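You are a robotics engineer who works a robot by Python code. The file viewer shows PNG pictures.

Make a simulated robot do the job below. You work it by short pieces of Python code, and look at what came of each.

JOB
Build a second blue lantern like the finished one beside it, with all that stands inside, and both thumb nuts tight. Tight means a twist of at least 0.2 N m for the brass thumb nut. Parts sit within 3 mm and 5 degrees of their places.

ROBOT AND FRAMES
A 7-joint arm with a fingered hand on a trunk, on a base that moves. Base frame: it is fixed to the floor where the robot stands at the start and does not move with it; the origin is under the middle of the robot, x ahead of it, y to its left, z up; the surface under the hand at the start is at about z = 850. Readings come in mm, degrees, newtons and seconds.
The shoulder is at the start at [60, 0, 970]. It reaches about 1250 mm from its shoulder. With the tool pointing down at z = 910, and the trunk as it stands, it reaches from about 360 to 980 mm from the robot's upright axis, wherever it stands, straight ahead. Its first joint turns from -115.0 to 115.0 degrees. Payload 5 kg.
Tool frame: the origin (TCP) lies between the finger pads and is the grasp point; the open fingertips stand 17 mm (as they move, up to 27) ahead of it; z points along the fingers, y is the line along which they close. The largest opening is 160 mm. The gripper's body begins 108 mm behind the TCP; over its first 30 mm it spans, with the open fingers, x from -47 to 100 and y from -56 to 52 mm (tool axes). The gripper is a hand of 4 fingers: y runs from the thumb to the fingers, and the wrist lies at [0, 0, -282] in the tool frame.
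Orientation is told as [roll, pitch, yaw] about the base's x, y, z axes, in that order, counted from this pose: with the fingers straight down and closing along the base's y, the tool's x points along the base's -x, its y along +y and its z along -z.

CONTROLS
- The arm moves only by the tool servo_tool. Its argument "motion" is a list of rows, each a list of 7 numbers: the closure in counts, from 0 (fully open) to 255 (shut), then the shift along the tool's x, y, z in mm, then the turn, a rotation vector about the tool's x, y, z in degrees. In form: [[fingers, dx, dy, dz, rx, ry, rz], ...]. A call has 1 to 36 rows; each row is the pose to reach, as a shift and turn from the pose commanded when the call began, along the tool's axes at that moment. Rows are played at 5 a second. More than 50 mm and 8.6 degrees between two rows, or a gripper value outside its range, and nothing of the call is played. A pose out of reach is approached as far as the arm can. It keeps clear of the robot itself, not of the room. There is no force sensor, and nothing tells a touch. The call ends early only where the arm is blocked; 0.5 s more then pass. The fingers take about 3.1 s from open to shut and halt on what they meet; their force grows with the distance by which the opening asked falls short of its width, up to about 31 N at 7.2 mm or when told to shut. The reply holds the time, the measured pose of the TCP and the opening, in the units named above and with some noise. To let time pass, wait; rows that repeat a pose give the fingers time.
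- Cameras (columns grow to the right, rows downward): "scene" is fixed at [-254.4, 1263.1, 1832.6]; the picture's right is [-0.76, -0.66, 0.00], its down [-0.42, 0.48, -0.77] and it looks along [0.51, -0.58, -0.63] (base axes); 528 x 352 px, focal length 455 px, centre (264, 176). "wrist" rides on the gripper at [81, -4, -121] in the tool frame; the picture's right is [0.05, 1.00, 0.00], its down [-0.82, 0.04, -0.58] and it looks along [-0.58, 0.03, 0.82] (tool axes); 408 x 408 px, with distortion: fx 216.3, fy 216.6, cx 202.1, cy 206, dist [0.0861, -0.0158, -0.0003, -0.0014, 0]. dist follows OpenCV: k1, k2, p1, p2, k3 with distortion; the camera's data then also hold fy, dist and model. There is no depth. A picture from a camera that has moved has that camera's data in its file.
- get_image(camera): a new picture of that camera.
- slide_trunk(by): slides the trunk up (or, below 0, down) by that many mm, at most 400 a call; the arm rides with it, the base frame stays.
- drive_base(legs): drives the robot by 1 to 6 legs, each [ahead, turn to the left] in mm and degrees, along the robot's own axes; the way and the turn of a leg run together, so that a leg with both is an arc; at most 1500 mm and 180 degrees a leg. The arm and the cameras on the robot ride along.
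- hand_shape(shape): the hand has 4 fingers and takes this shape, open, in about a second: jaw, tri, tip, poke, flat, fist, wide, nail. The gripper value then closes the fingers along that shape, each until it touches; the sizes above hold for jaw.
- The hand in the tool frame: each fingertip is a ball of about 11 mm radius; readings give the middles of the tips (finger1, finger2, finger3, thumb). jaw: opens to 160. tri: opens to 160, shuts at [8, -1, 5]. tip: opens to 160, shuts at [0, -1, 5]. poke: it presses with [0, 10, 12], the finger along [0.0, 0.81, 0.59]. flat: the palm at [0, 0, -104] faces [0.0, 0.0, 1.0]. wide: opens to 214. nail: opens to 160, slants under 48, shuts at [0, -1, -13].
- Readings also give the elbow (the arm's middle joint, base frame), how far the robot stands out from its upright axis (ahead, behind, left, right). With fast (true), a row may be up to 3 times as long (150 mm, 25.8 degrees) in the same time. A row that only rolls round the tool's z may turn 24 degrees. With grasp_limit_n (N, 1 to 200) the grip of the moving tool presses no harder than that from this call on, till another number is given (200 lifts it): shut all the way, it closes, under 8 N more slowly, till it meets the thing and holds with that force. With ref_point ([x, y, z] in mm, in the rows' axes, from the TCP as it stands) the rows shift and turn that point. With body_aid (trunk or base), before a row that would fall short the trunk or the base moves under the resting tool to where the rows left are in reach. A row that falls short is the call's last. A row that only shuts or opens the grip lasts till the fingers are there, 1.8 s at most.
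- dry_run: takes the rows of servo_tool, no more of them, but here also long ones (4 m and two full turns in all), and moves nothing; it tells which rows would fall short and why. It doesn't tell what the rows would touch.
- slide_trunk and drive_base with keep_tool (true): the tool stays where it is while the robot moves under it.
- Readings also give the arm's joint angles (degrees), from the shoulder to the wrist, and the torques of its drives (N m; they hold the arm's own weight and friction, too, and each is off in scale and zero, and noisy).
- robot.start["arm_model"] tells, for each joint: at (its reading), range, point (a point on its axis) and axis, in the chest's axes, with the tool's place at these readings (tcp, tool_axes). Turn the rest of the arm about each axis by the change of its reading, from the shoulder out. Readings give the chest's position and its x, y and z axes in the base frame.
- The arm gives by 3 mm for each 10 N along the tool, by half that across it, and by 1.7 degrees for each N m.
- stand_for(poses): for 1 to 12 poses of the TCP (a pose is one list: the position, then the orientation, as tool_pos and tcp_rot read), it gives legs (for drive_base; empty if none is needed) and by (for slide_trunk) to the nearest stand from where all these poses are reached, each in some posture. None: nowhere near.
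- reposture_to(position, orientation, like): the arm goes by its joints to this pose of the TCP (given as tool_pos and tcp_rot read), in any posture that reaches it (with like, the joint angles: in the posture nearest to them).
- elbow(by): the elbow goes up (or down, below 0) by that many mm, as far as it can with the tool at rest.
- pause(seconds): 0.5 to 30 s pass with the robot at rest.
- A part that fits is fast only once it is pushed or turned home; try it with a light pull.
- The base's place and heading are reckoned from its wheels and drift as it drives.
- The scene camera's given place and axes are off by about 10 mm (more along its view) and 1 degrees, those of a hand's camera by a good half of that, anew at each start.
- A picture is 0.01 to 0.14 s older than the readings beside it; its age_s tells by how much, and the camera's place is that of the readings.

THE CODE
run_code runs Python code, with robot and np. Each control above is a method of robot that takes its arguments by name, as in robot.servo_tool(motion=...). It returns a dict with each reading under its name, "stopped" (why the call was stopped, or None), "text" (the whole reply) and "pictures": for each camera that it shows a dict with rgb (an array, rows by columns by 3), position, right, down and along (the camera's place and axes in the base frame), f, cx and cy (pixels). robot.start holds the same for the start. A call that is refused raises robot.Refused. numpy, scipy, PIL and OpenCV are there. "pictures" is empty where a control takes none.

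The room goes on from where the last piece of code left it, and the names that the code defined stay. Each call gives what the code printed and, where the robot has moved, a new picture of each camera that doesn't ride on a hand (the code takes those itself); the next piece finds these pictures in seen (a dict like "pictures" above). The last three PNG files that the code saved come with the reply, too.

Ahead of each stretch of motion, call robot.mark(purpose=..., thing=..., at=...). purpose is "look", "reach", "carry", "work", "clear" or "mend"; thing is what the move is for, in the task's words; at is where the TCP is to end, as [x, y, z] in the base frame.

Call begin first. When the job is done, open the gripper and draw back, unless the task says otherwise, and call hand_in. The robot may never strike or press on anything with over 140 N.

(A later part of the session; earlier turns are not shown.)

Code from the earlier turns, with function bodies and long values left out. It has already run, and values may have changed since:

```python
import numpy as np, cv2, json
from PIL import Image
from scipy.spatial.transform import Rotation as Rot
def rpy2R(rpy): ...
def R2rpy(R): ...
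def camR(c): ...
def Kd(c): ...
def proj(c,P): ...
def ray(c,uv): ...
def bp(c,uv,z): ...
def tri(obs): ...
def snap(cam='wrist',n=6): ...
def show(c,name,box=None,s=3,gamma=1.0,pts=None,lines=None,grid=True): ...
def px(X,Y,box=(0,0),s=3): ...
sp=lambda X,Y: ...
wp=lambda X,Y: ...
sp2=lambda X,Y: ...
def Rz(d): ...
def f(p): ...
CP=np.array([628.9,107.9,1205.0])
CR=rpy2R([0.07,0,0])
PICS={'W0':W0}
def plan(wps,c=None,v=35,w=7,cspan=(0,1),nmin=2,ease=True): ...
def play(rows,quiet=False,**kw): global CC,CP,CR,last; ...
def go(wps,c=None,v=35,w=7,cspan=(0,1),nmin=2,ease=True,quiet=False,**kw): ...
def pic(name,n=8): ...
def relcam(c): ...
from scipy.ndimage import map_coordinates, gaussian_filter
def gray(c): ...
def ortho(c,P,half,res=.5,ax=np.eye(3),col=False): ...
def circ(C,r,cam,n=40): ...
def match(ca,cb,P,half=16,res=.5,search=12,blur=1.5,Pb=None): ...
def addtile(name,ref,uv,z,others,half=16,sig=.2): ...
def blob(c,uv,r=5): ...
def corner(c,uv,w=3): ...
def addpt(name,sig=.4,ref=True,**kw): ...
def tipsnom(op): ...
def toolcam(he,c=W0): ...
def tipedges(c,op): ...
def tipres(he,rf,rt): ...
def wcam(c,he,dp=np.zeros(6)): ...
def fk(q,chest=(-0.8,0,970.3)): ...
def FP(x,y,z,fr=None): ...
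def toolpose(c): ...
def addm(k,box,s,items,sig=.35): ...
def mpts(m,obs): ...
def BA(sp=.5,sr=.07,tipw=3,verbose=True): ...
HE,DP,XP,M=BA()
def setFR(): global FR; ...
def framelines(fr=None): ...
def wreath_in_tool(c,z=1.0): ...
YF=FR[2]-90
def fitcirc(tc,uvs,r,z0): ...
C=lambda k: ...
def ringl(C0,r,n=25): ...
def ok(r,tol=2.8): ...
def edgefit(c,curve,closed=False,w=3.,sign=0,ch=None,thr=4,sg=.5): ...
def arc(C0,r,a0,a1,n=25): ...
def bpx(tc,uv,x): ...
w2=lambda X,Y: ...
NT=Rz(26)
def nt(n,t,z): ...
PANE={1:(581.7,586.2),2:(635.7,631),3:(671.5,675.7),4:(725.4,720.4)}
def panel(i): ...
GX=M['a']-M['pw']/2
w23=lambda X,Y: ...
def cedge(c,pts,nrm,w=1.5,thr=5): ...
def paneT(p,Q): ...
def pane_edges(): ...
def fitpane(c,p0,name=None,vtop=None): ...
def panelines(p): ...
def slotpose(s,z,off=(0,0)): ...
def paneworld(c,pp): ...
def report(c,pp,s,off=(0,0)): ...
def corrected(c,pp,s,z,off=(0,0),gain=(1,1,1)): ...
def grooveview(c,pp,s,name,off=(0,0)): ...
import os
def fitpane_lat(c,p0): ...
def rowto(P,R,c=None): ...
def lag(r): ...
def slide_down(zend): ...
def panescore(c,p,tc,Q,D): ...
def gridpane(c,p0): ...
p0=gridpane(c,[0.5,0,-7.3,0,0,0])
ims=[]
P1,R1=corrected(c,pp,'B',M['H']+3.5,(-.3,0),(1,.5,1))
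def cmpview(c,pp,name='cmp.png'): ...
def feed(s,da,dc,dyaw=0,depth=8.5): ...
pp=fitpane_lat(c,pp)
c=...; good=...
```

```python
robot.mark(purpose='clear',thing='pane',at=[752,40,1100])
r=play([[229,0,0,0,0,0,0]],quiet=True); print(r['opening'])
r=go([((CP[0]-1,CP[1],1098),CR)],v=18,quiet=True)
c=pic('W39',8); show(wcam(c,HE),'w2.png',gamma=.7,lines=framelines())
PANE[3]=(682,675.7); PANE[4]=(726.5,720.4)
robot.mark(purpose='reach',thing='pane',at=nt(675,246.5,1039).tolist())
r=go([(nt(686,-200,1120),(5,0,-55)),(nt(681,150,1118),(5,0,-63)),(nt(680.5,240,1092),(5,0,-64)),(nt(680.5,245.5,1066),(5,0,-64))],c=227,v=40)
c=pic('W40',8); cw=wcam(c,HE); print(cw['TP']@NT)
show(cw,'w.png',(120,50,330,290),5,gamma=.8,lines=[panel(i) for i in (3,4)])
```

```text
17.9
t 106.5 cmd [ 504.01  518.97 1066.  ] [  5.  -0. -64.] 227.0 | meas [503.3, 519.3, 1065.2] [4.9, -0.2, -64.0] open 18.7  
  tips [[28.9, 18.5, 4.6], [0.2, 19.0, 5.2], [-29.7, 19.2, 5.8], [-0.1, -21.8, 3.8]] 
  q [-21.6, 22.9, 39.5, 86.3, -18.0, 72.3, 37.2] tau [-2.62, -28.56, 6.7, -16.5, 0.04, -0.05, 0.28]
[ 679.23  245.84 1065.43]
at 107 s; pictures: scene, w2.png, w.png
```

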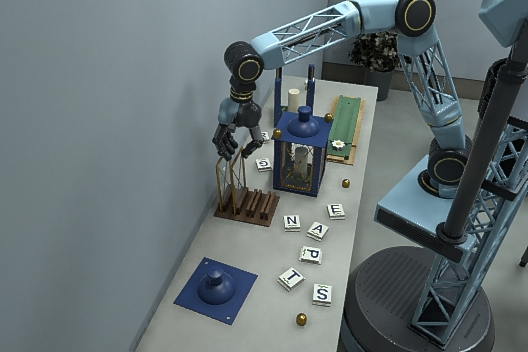

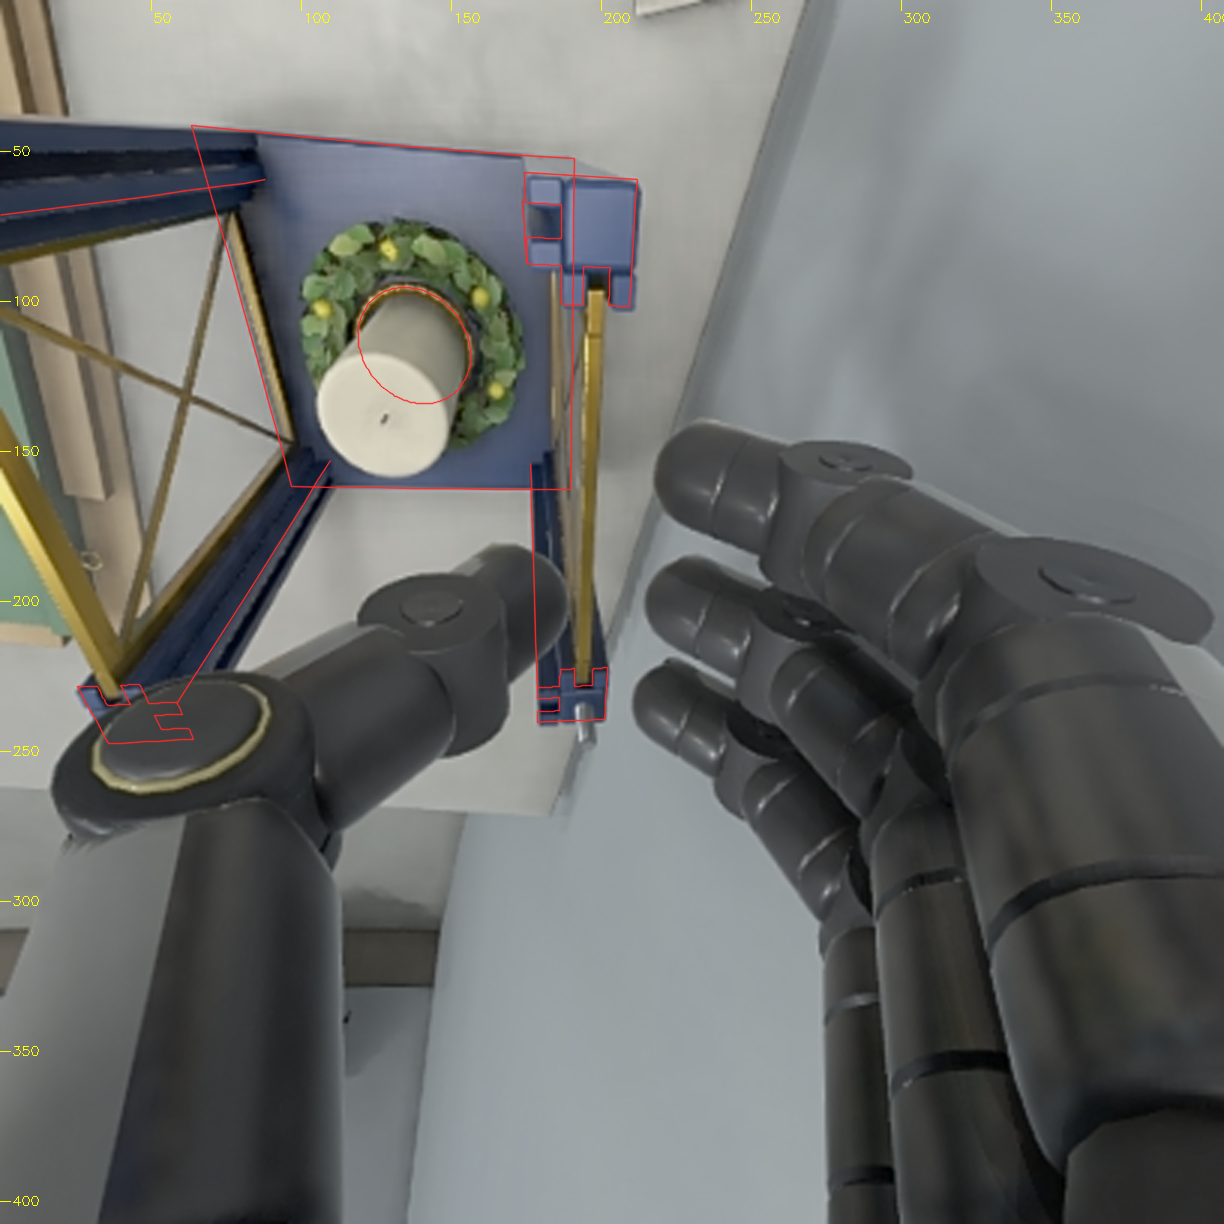

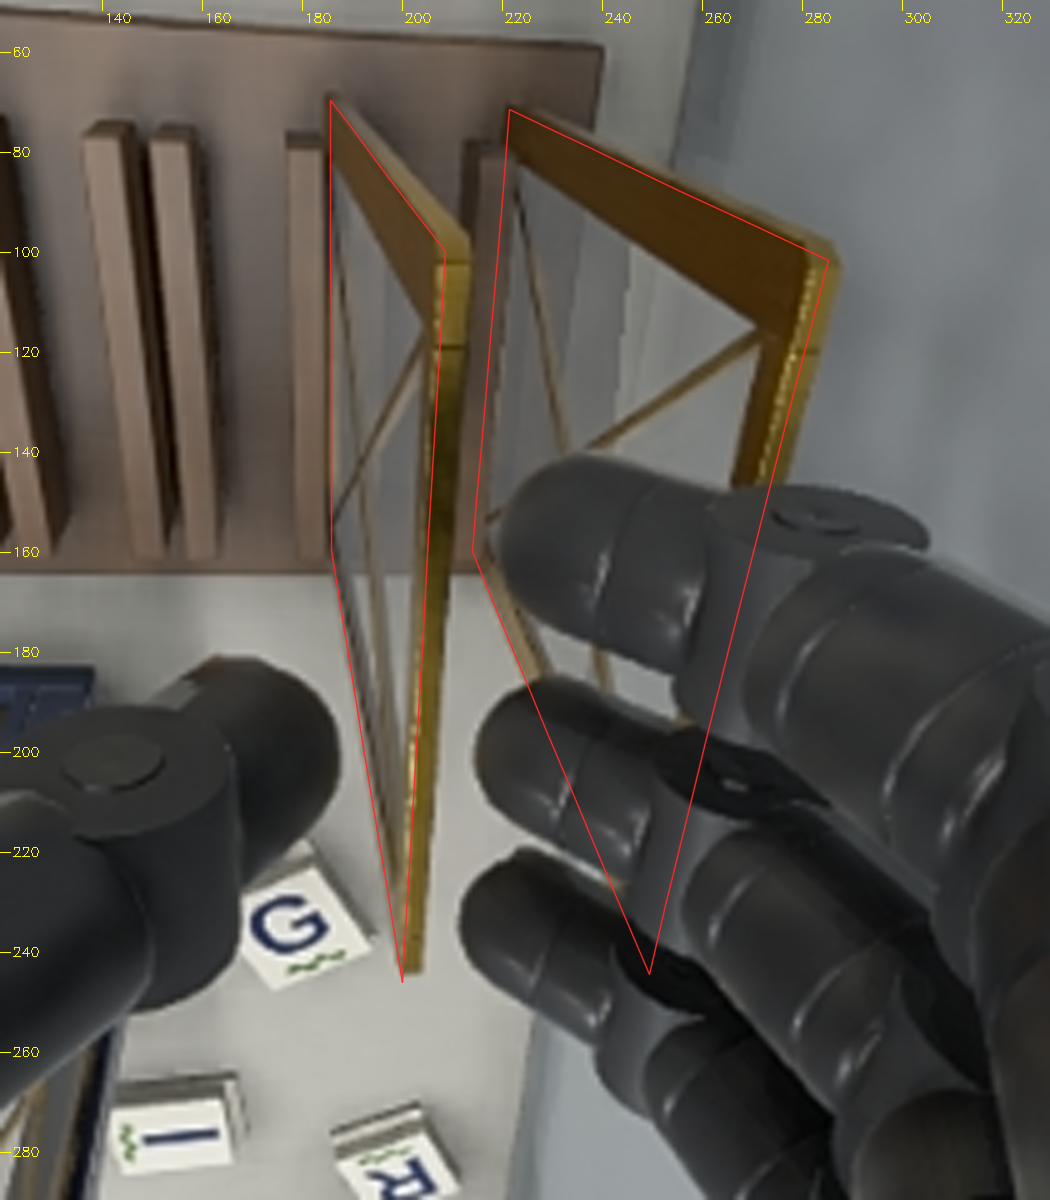

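```python
R4=rpy2R([4.8,0,-64])
rows=[rowto(nt(n,t,z),R4,c) for n,t,z,c in [(680.7,246,1061,227),(680.5,246.5,1054,227),(679,246.8,1048,233),(677.2,246.8,1043,239),(676,246.8,1040,239),(676,246.8,1039,239)]]
r=play(rows)
assert ok(r,3.5)
r=play([[255,0,0,0,0,0,0]],grasp_limit_n=24)
c=pic('W41',6); pp=fitpane(c,[0.5,0,-7.5,4.3,0,-0.3]); cw=wcam(c,HE); print(cw['TP']@NT)
show(cw,'w.png',(120,50,330,290),5,gamma=.8,lines=[panel(4)]+[x@cw['TR'].T+cw['TP'] for x in panelines(pp)])
```

```text
t 108.2 cmd [ 499.39  518.16 1039.  ] [  4.8   0.  -64. ] 239 | meas [500.1, 519.4, 1038.7] [4.9, -0.2, -64.0] open 10.1  
  tips [[29.2, 15.1, 6.4], [-0.3, 14.3, 6.9], [-30.0, 15.6, 5.9], [0.3, -18.2, 3.9]] 
  q [-21.8, 23.3, 39.0, 89.2, -18.4, 69.1, 38.0] tau [-3.0, -27.98, 6.83, -16.79, -0.05, -0.03, 0.18]
t 110.5 cmd [ 499.39  518.16 1039.  ] [  4.8   0.  -64. ] 255 | meas [500.1, 518.8, 1038.5] [4.9, -0.2, -64.0] open 1.8  
  tips [[30.3, 8.8, 6.7], [0.0, 8.9, 5.9], [-29.9, 9.2, 5.8], [-0.7, -12.1, 3.5]] 
  q [-21.8, 23.3, 39.0, 89.1, -18.4, 69.2, 37.9] tau [-2.54, -29.33, 7.01, -16.73, -0.08, -0.02, 0.16]
pane [ 0.64  0.35 -8.35  5.07  0.26 -0.25] n 63 / 67 rms px 0.43 bottom near/far [[ 59.45 -16.33 176.64]
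 [-56.55 -15.86 177.19]]
[ 676.55  246.89 1038.77]
at 110 s; pictures: scene, w.png
```

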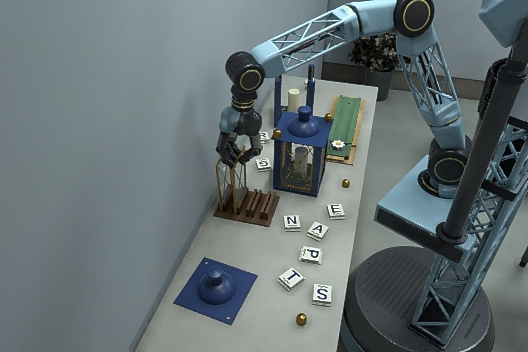

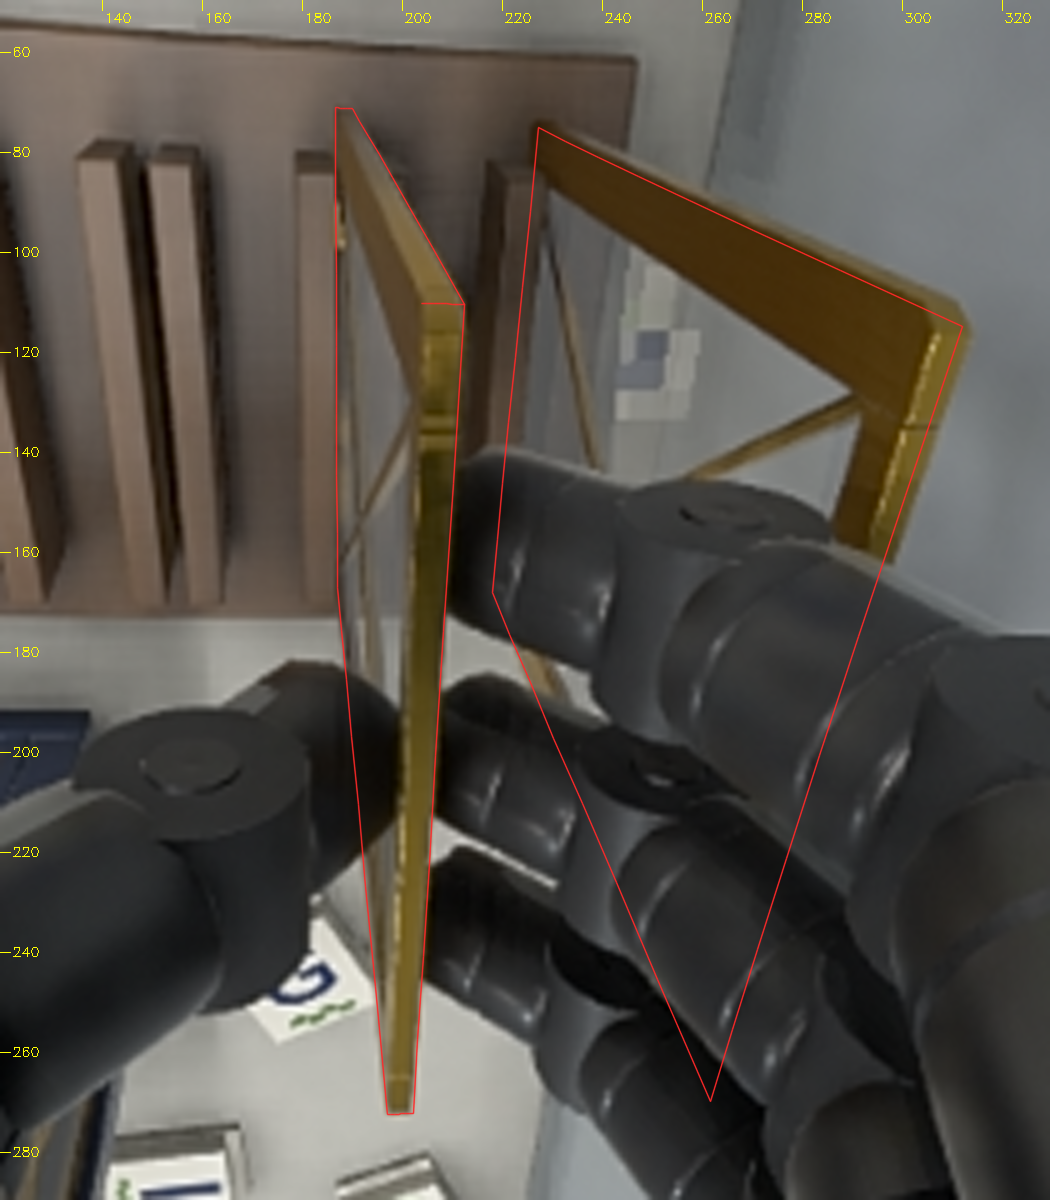

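```python
Rg=rpy2R([5.3,0,YF+90]); pb=np.array([0.5,-16.8,177.2])
tD=FP(0,-GX,1082)-Rg@pb; print(tD,tD@NT)
robot.mark(purpose='carry',thing='pane',at=FP(0,-GX,1045).tolist())
p=CP@NT
rows=plan([(nt(p[0],p[1],1100),CR),(nt(p[0],p[1],1235),CR),(nt(668,195,1285),(5,0,-54)),(nt(652,-80,1292),(5.2,0,-4)),(tD+[-10,25,14],(5.3,0,YF+86)),(tD,Rg)],v=34,w=6.5)
print(len(rows),robot.dry_run(motion=rows)['text'][:200])
r=play(rows)
c=pic('W42',10); cw=wcam(c,HE); print(cw['TP'])
p0=gridpane(c,[0.5,0,-8.2,0,0.1,0]); pp=fitpane(c,p0); report(c,pp,'D'); grooveview(c,pp,'D','g.png'); cmpview(c,pp)
show(cw,'w.png',gamma=.7,lines=framelines())
```

```text
[ 740.05  -52.26 1259.99] [ 642.24 -371.39 1259.99]
27 every row is in reach
fingertips at the last pose, as now bent (base frame): [[711.0, -63.0, 1255.0], [735.0, -44.0, 1255.0], [758.0, -26.0, 1255.0], [748.0, -61.0, 1256.0]]
t 116.5 cmd [ 740.05  -52.26 1259.99] [ 5.3  -0.   37.84] 255.0 | meas [743.0, -52.9, 1259.6] [5.1, -0.1, 37.6] open 1.2  
  tips [[30.3, 8.8, 6.7], [0.0, 8.9, 5.9], [-29.9, 9.2, 5.8], [-0.7, -12.1, 3.5]] 
  q [25.8, 29.7, 39.5, 51.1, -14.4, 107.1, -121.7] tau [-2.3, -33.43, 7.08, -15.85, 0.24, 0.3, 0.23]
[ 741.92  -52.95 1259.38]
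[(4.81, [0.6, 6.9, -0.0]), (4.8, [0.3, 6.9, -0.0]), (4.74, [0.6, 6.9, -0.3]), (4.73, [0.3, 6.9, 0.3])]
pane [ 0.32  0.83 -8.5   7.41  1.   -0.32] n 56 / 67 rms px 0.43 bottom near/far [[ 61.47 -23.42 174.89]
 [-54.51 -22.9  176.95]]
bottom err (along,across,down) [  1.83  -8.62 -27.42] rot err [ 2.27  0.95 -0.21] across near/far -8.83 -8.41
at 117 s; pictures: scene, g.png, cmp.png, w.png
```

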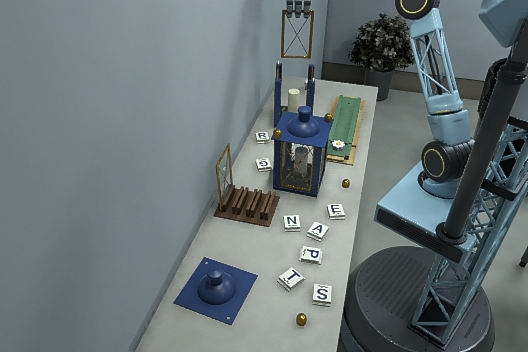

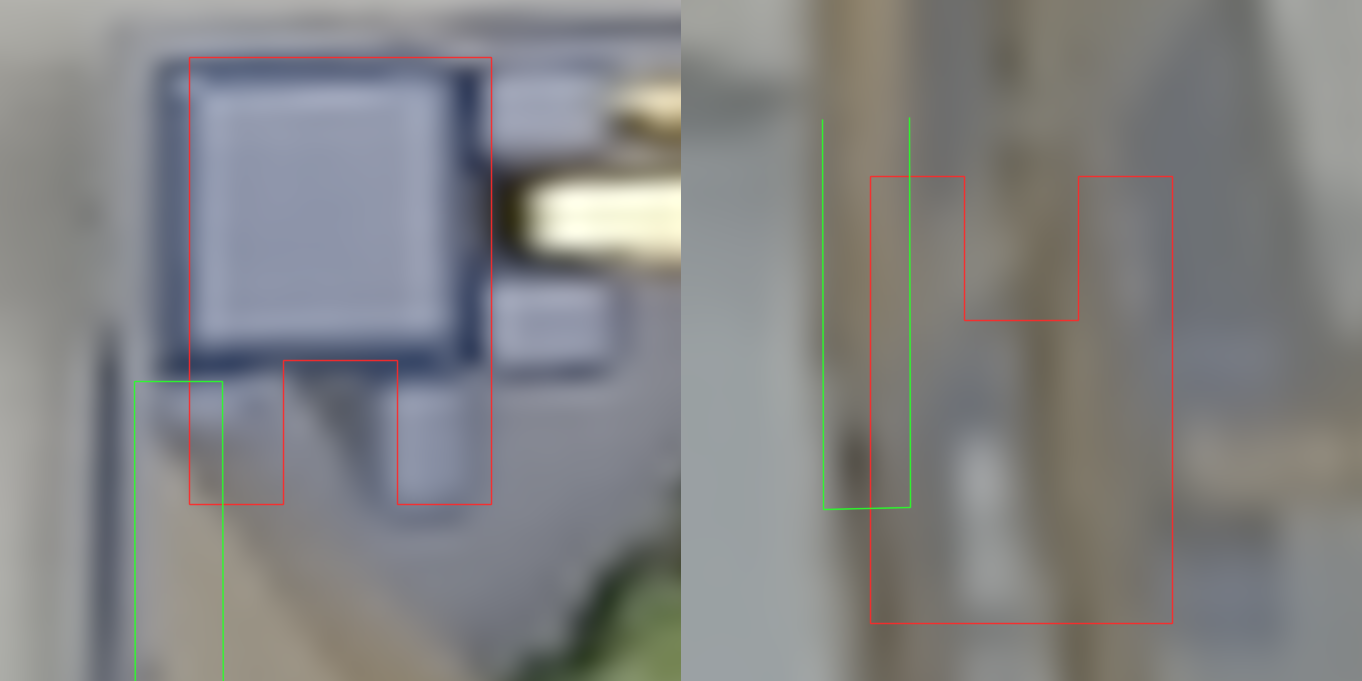

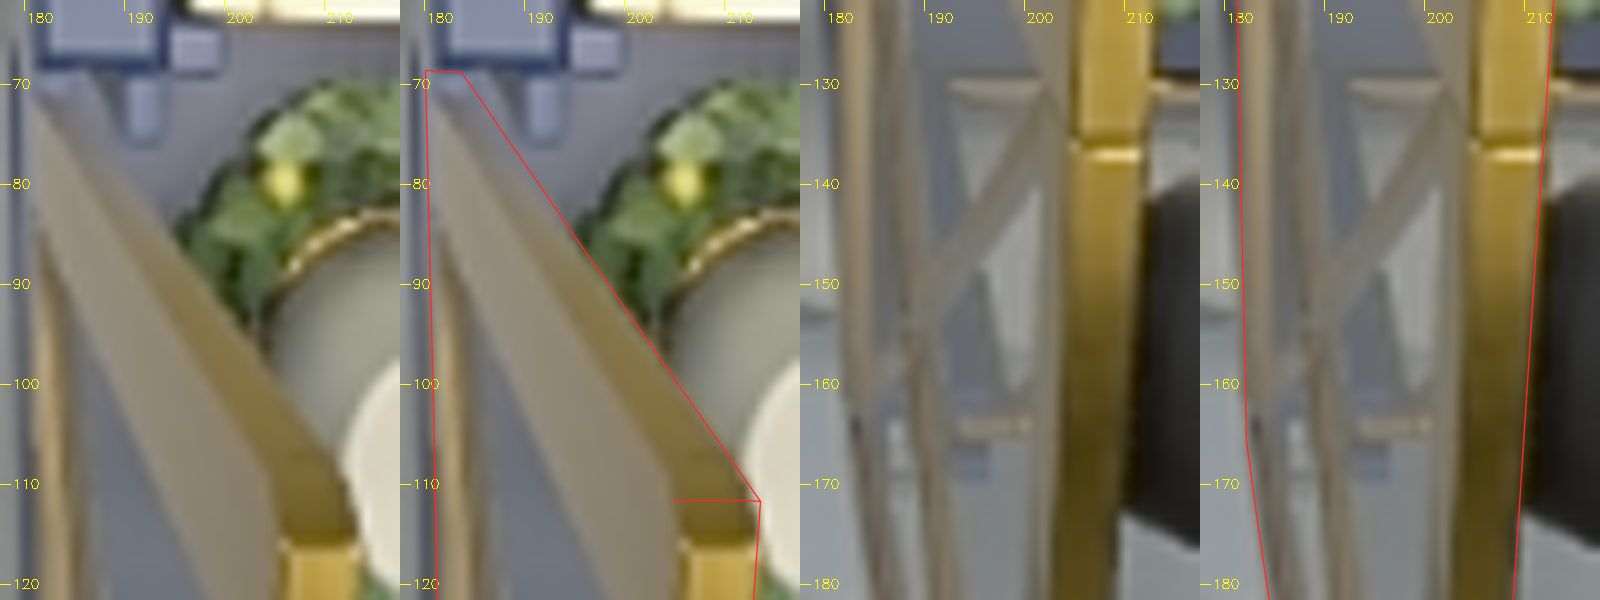

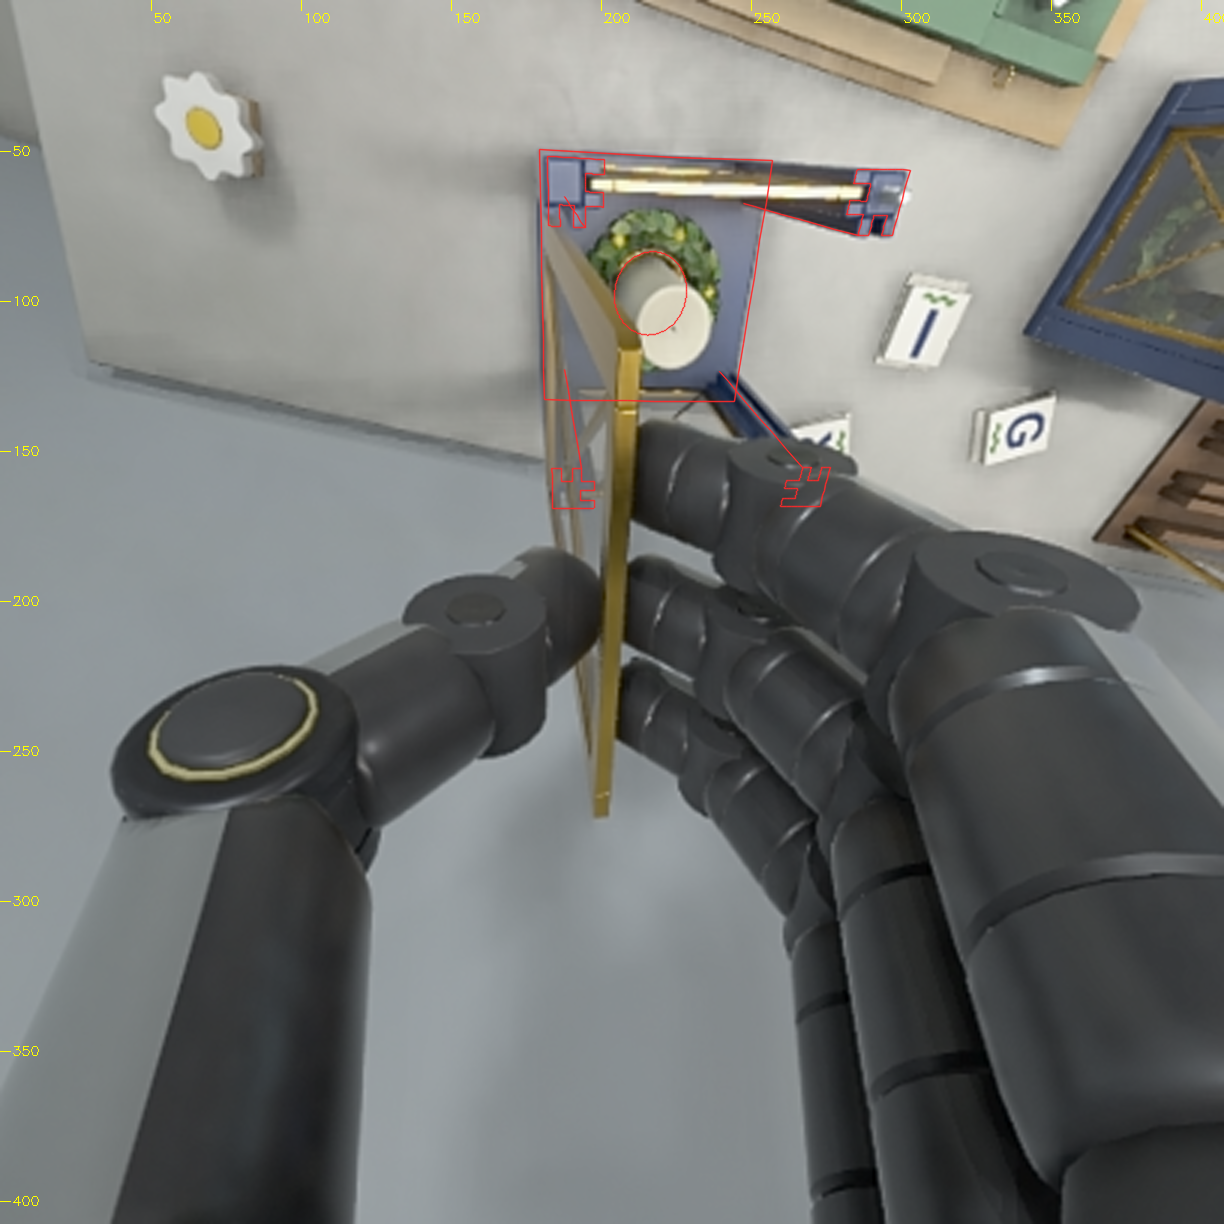

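```python
c=PICS['W42']
pp=fitpane_lat(c,[0.4,0.8,-8.3,7.2,0.2,-0.2]); report(c,pp,'D',(-.3,-1.0)); cmpview(c,pp,'cmp0.png')
P1,R1=corrected(c,pp,'D',M['H']+4.5,(-.3,-.6),(1,.5,1)); print(P1-CP,R2rpy(R1))
r=go([(P1+[0,0,11],R1),(P1,R1)],v=6,w=1.2)
c=pic('W43',10); pp=fitpane_lat(c,pp+[0,0,0,.3,0,0]); report(c,pp,'D'); grooveview(c,pp,'D','g.png'); cmpview(c,pp)
```

```text
pane [ 0.4   0.8  -8.3   7.31  0.2  -0.1 ] n 53 rms px 0.40 [ 59.03 -22.97 175.98 -56.97 -22.79 176.39]
bottom err (along,across,down) [ -0.33  -7.33 -27.19] rot err [2.18 0.16 0.05] across near/far -7.28 -7.38
[ -1.06   0.42 -22.55] [ 7.47 -0.08 37.88]
t 118.4 cmd [ 739.    -51.84 1237.45] [ 7.47 -0.08 37.88] 255.0 | meas [739.8, -51.6, 1237.1] [7.5, -0.1, 37.8] open 1.2  
  tips [[30.3, 8.8, 6.7], [0.0, 8.9, 5.9], [-29.9, 9.2, 5.8], [-0.7, -12.1, 3.5]] 
  q [25.3, 28.9, 35.2, 54.5, -10.1, 105.0, -123.1] tau [-1.83, -33.42, 6.51, -16.1, 0.18, 0.25, 0.26]
pane [ 0.4   0.94 -8.3   7.91  0.2  -0.04] n 54 rms px 0.33 [ 59.04 -24.69 175.72 -56.96 -24.63 176.13]
bottom err (along,across,down) [ 0.74 -0.21 -4.99] rot err [ 0.4   0.19 -0.06] across near/far -0.27 -0.14
at 118 s; pictures: scene, cmp0.png, g.png, cmp.png
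```

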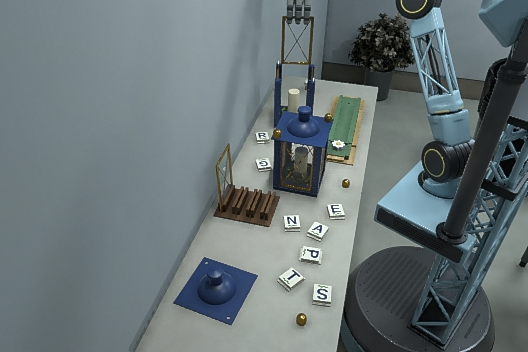

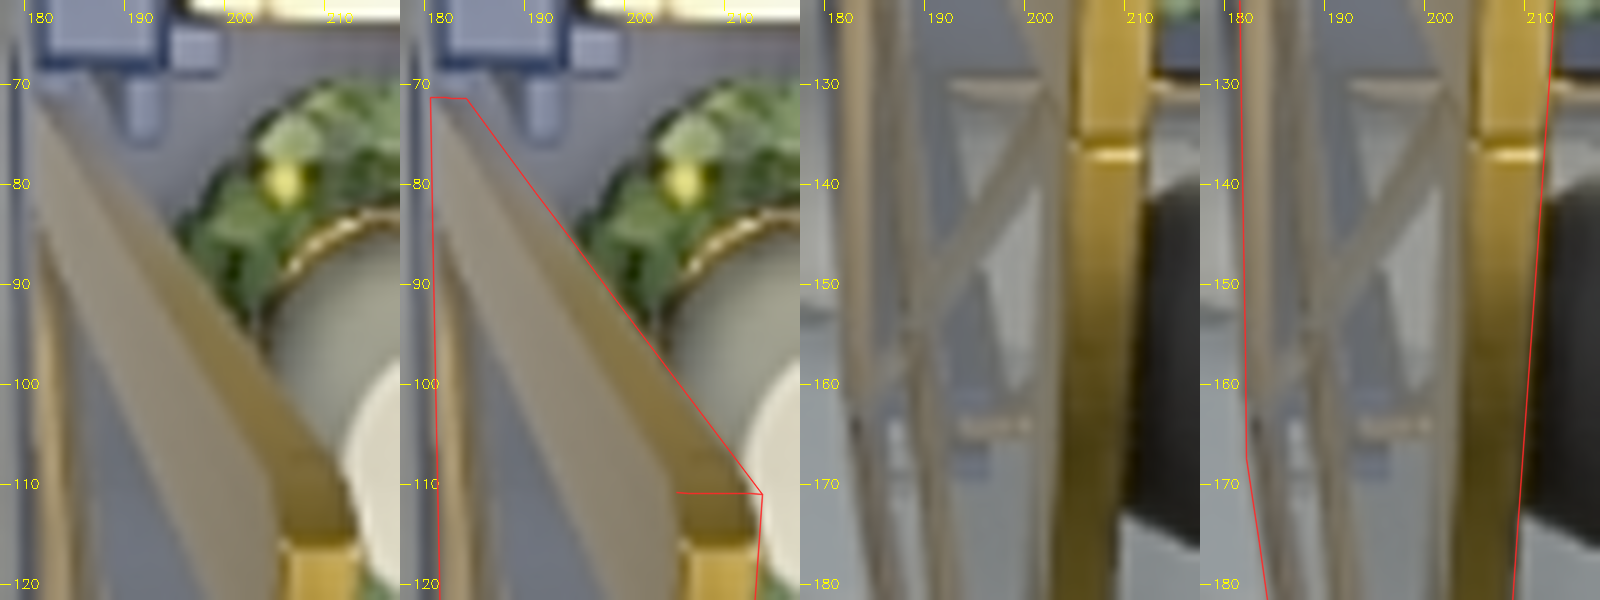

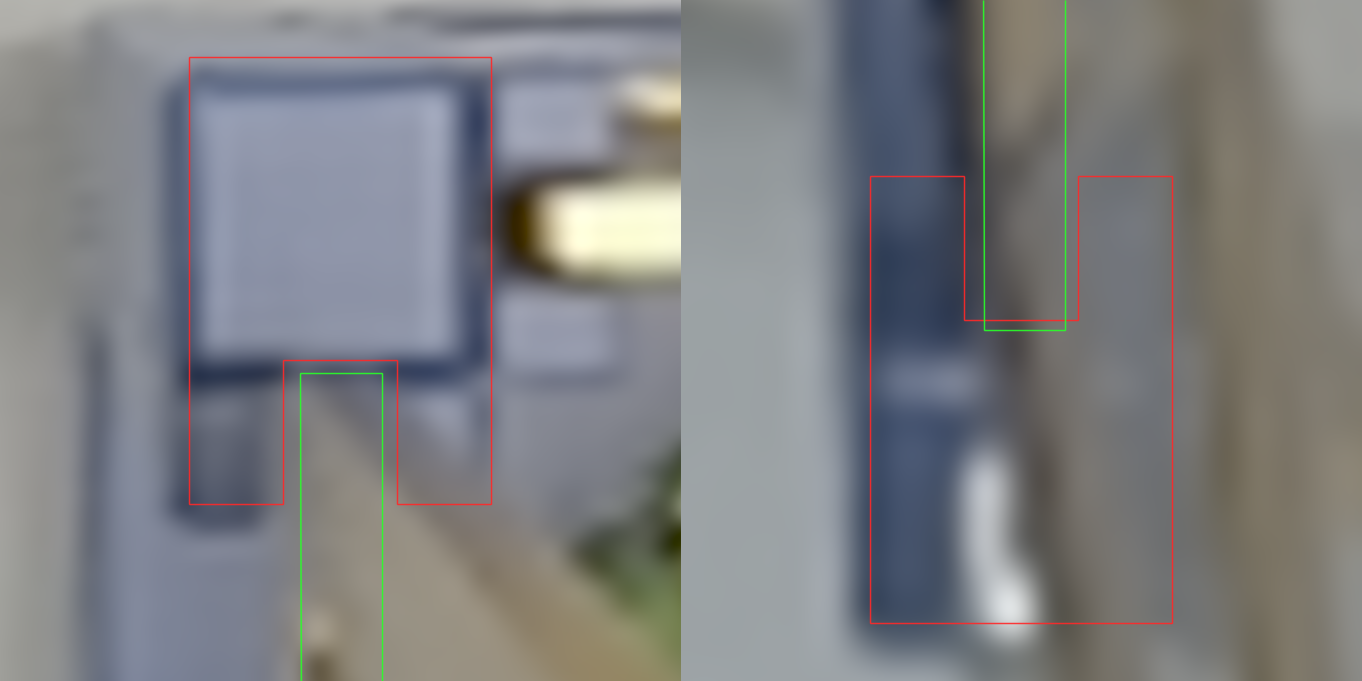

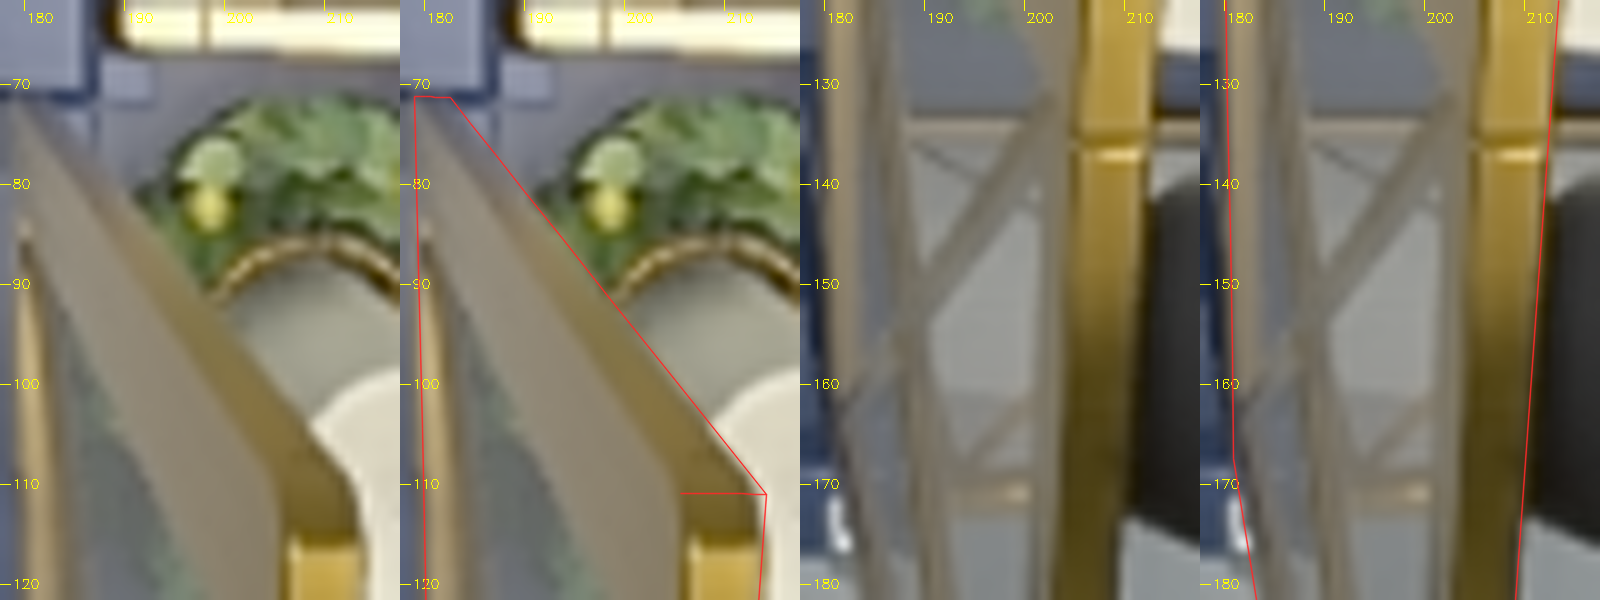

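```python
def feed(s,da,dc,dyaw=0,zs=(0.8,2.5,4.5,6.5,8.8,11)):
    Rs=slotpose(s,0)[1]; P1=CP+Rs@np.array([da,dc,0]); R1=Rs@Rot.from_rotvec([0,0,dyaw],degrees=True).as_matrix()@Rs.T@CR
    l0=lag(last); t0=last['joint torques'][1]
    r=play([rowto(P1-[0,0,z],R1) for z in zs])
    print('lag change',lag(r)-l0,'tau2 change',r['joint torques'][1]-t0)
    return r,(lag(r)-l0<2.2 and r['joint torques'][1]-t0<2.8)
r,good=feed('D',-1.5,-.1)
c=pic('W44',8); pp=fitpane_lat(c,pp); e,rv=report(c,pp,'D'); grooveview(c,pp,'D','g.png')
if good and abs(pp[3]-8)<.8:
    r,good=slide_down(867.3+177.7); print(good)
    c=pic('W45',8); show(wcam(c,HE),'w.png',gamma=.7,lines=framelines())
```

```text
t 120.1 cmd [ 740.24  -51.   1226.45] [ 7.47 -0.08 37.88] 255.0 | meas [739.9, -51.0, 1227.0] [7.5, -0.1, 37.8] open 1.2  
  tips [[30.3, 8.8, 6.7], [0.0, 8.9, 5.9], [-29.9, 9.2, 5.8], [-0.7, -12.1, 3.5]] 
  q [25.7, 28.6, 35.2, 56.4, -9.9, 103.4, -123.1] tau [-2.73, -33.81, 6.21, -16.74, 0.25, 0.48, 0.24]
lag change 0.900000000000091 tau2 change -0.39000000000000057
pane [ 0.4   0.95 -8.3   7.77  0.2   0.02] n 53 rms px 0.32 [ 59.05 -24.17 175.79 -56.95 -24.24 176.19]
bottom err (along,across,down) [-0.1   0.24  5.82] rot err [0.24 0.19 0.07] across near/far 0.31 0.17
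t 121.4 cmd [ 740.24  -51.   1204.45] [ 7.47 -0.08 37.88] 255.0 | meas [740.4, -50.2, 1204.2] [7.4, 0.0, 37.8] open 1.2  
  tips [[30.3, 8.8, 6.7], [0.0, 8.9, 5.9], [-29.9, 9.2, 5.8], [-0.7, -12.1, 3.5]] 
  q [26.4, 28.2, 35.1, 60.0, -9.6, 100.3, -123.2] tau [-2.94, -33.28, 6.34, -17.13, 0.38, 0.34, 0.16]
t 124.5 cmd [ 740.24  -51.   1054.  ] [ 7.47 -0.08 37.88] 255.0 | meas [740.4, -51.1, 1054.0] [7.4, -0.1, 37.8] open 0.6  
  tips [[30.3, 8.8, 6.7], [0.0, 8.9, 5.9], [-29.9, 9.2, 5.8], [-0.7, -12.1, 3.5]] 
  q [27.6, 27.7, 31.5, 79.1, -8.2, 81.3, -124.7] tau [-3.85, -33.62, 7.61, -16.34, 1.01, 0.73, 0.19]
t 125.6 cmd [ 740.24  -51.   1043.5 ] [ 7.47 -0.08 37.88] 255.0 | meas [740.9, -50.7, 1044.6] [7.4, -0.2, 37.9] open 0.6  
  tips [[30.3, 8.8, 6.7], [0.0, 8.9, 5.9], [-29.9, 9.2, 5.8], [-0.7, -12.1, 3.5]] 
  q [27.7, 27.9, 31.5, 79.9, -8.3, 80.4, -124.8] tau [-3.13, -30.21, 6.54, -14.83, 0.56, -0.18, 0.14]
True
at 126 s; pictures: scene, g.png, w.png
```

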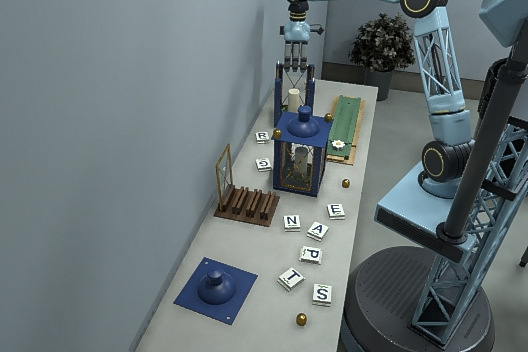

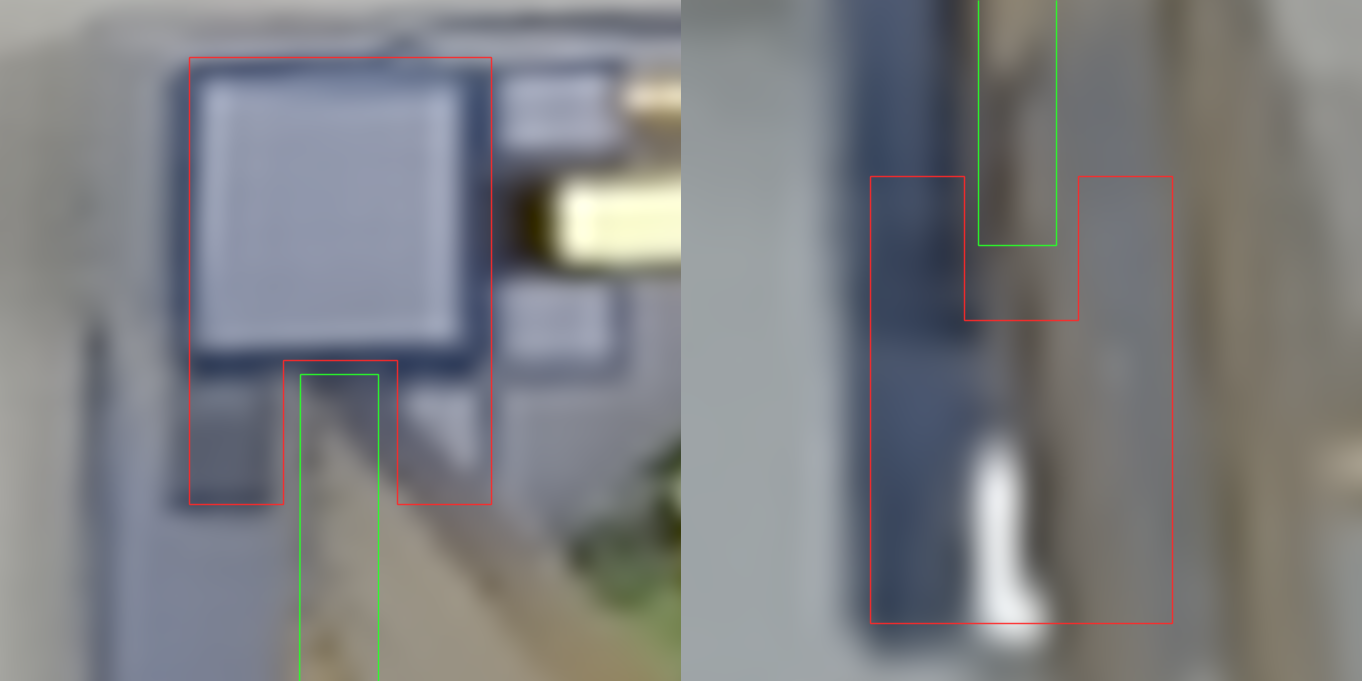

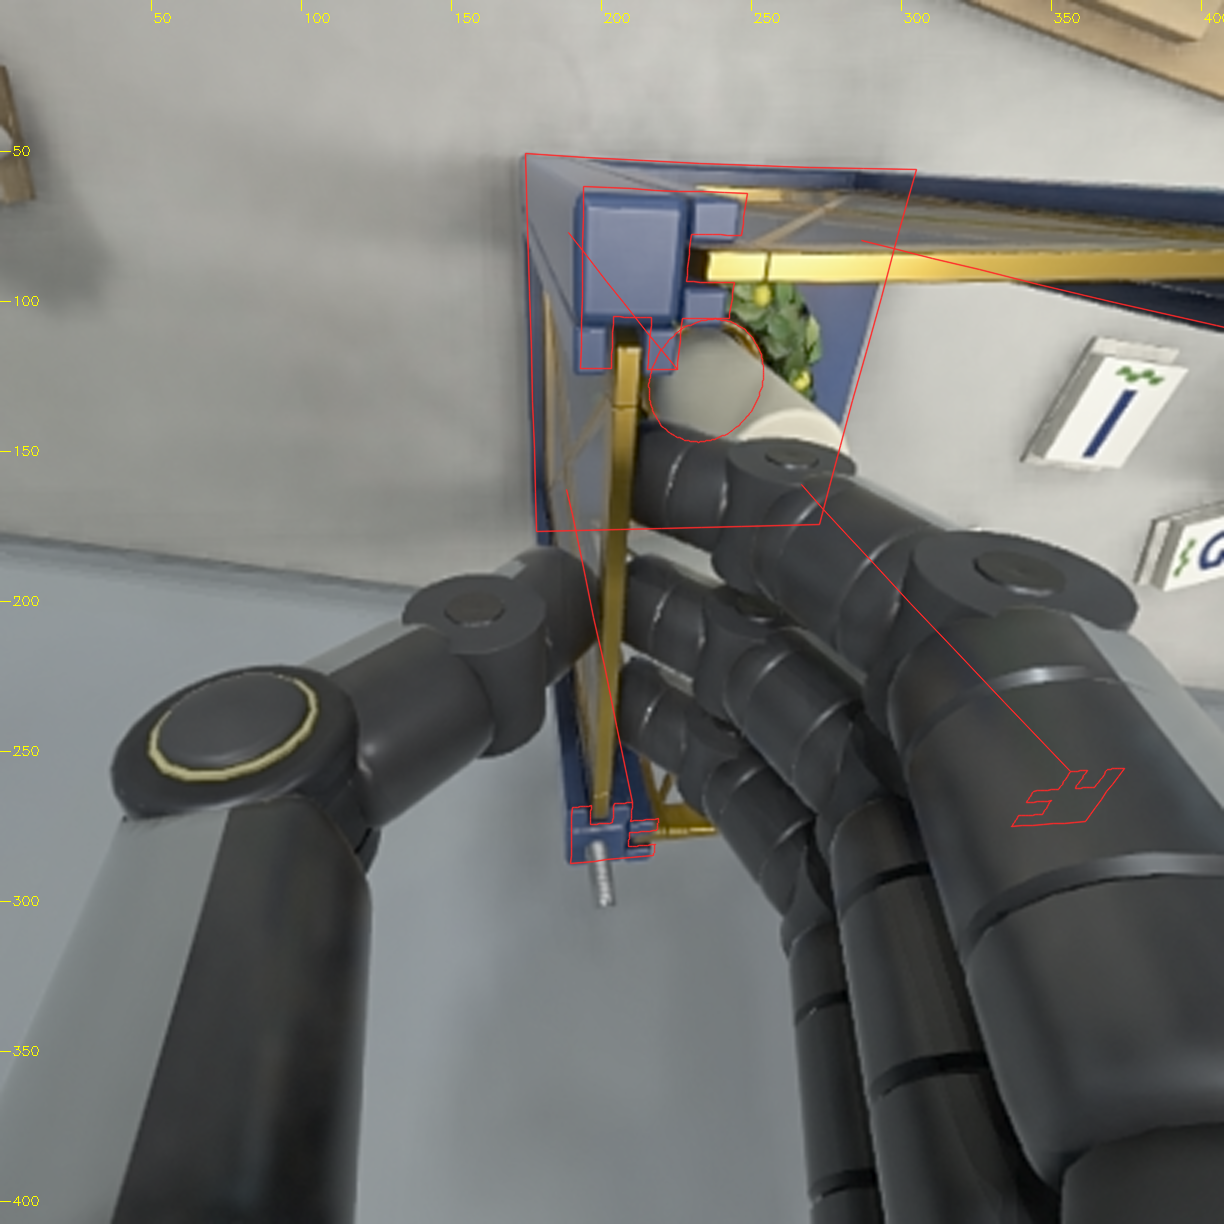

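```python
robot.mark(purpose='clear',thing='pane',at=[740,-51,1100])
r=play([[227,0,0,0,0,0,0]],quiet=True); print(r['opening'])
r=go([((CP[0],CP[1],1100),CR)],v=18,quiet=True)
c=pic('W46',8); show(wcam(c,HE),'w2.png',gamma=.7,lines=framelines())
for k,qs in [('W38',[(455,870),(438,940)]),('W39',[(467,812),(444,915)]),('W30',[(540,850),(519,930)]),('W31',[(548,793),(520,910)]),('W21',[(531,793),(499,908)])]:
    print(k,(bp(C(k),[px(*q) for q in qs],0)@NT).ravel())
# wall-plane views of the table's shadow from different places: they agree at the right distance
ax=np.array([NT[:,1],[0,0,-1.]]); rowsim=[]
for k in ['W14','W21','W39','W42','W26']:
    row=[]
    for n in (772,782,792):
        im=ortho(C(k),nt(n,-640,850),90,.6,ax,col=True).clip(0,255); g=im.mean(2); im=np.clip((g-np.percentile(g,5))/(np.percentile(g,95)-np.percentile(g,5)+1)*255,0,255); im[:,::50]=0; im[::50]=0; row.append(im)
    rowsim.append(np.vstack(row))
Image.fromarray(np.hstack(rowsim).astype(np.uint8)).save('o.png')
```

```text
17.4
W38 [  781.37 -1915.45     0.     777.1  -2268.86     0.  ]
W39 [  784.22 -1728.65     0.     783.   -2220.03     0.  ]
W30 [  785.09 -1864.37     0.     782.28 -2272.69     0.  ]
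W31 [  781.79 -1680.83     0.     783.96 -2246.86     0.  ]
W21 [  778.73 -1686.19     0.     783.74 -2260.45     0.  ]
at 129 s; pictures: scene, w2.png, o.png
```

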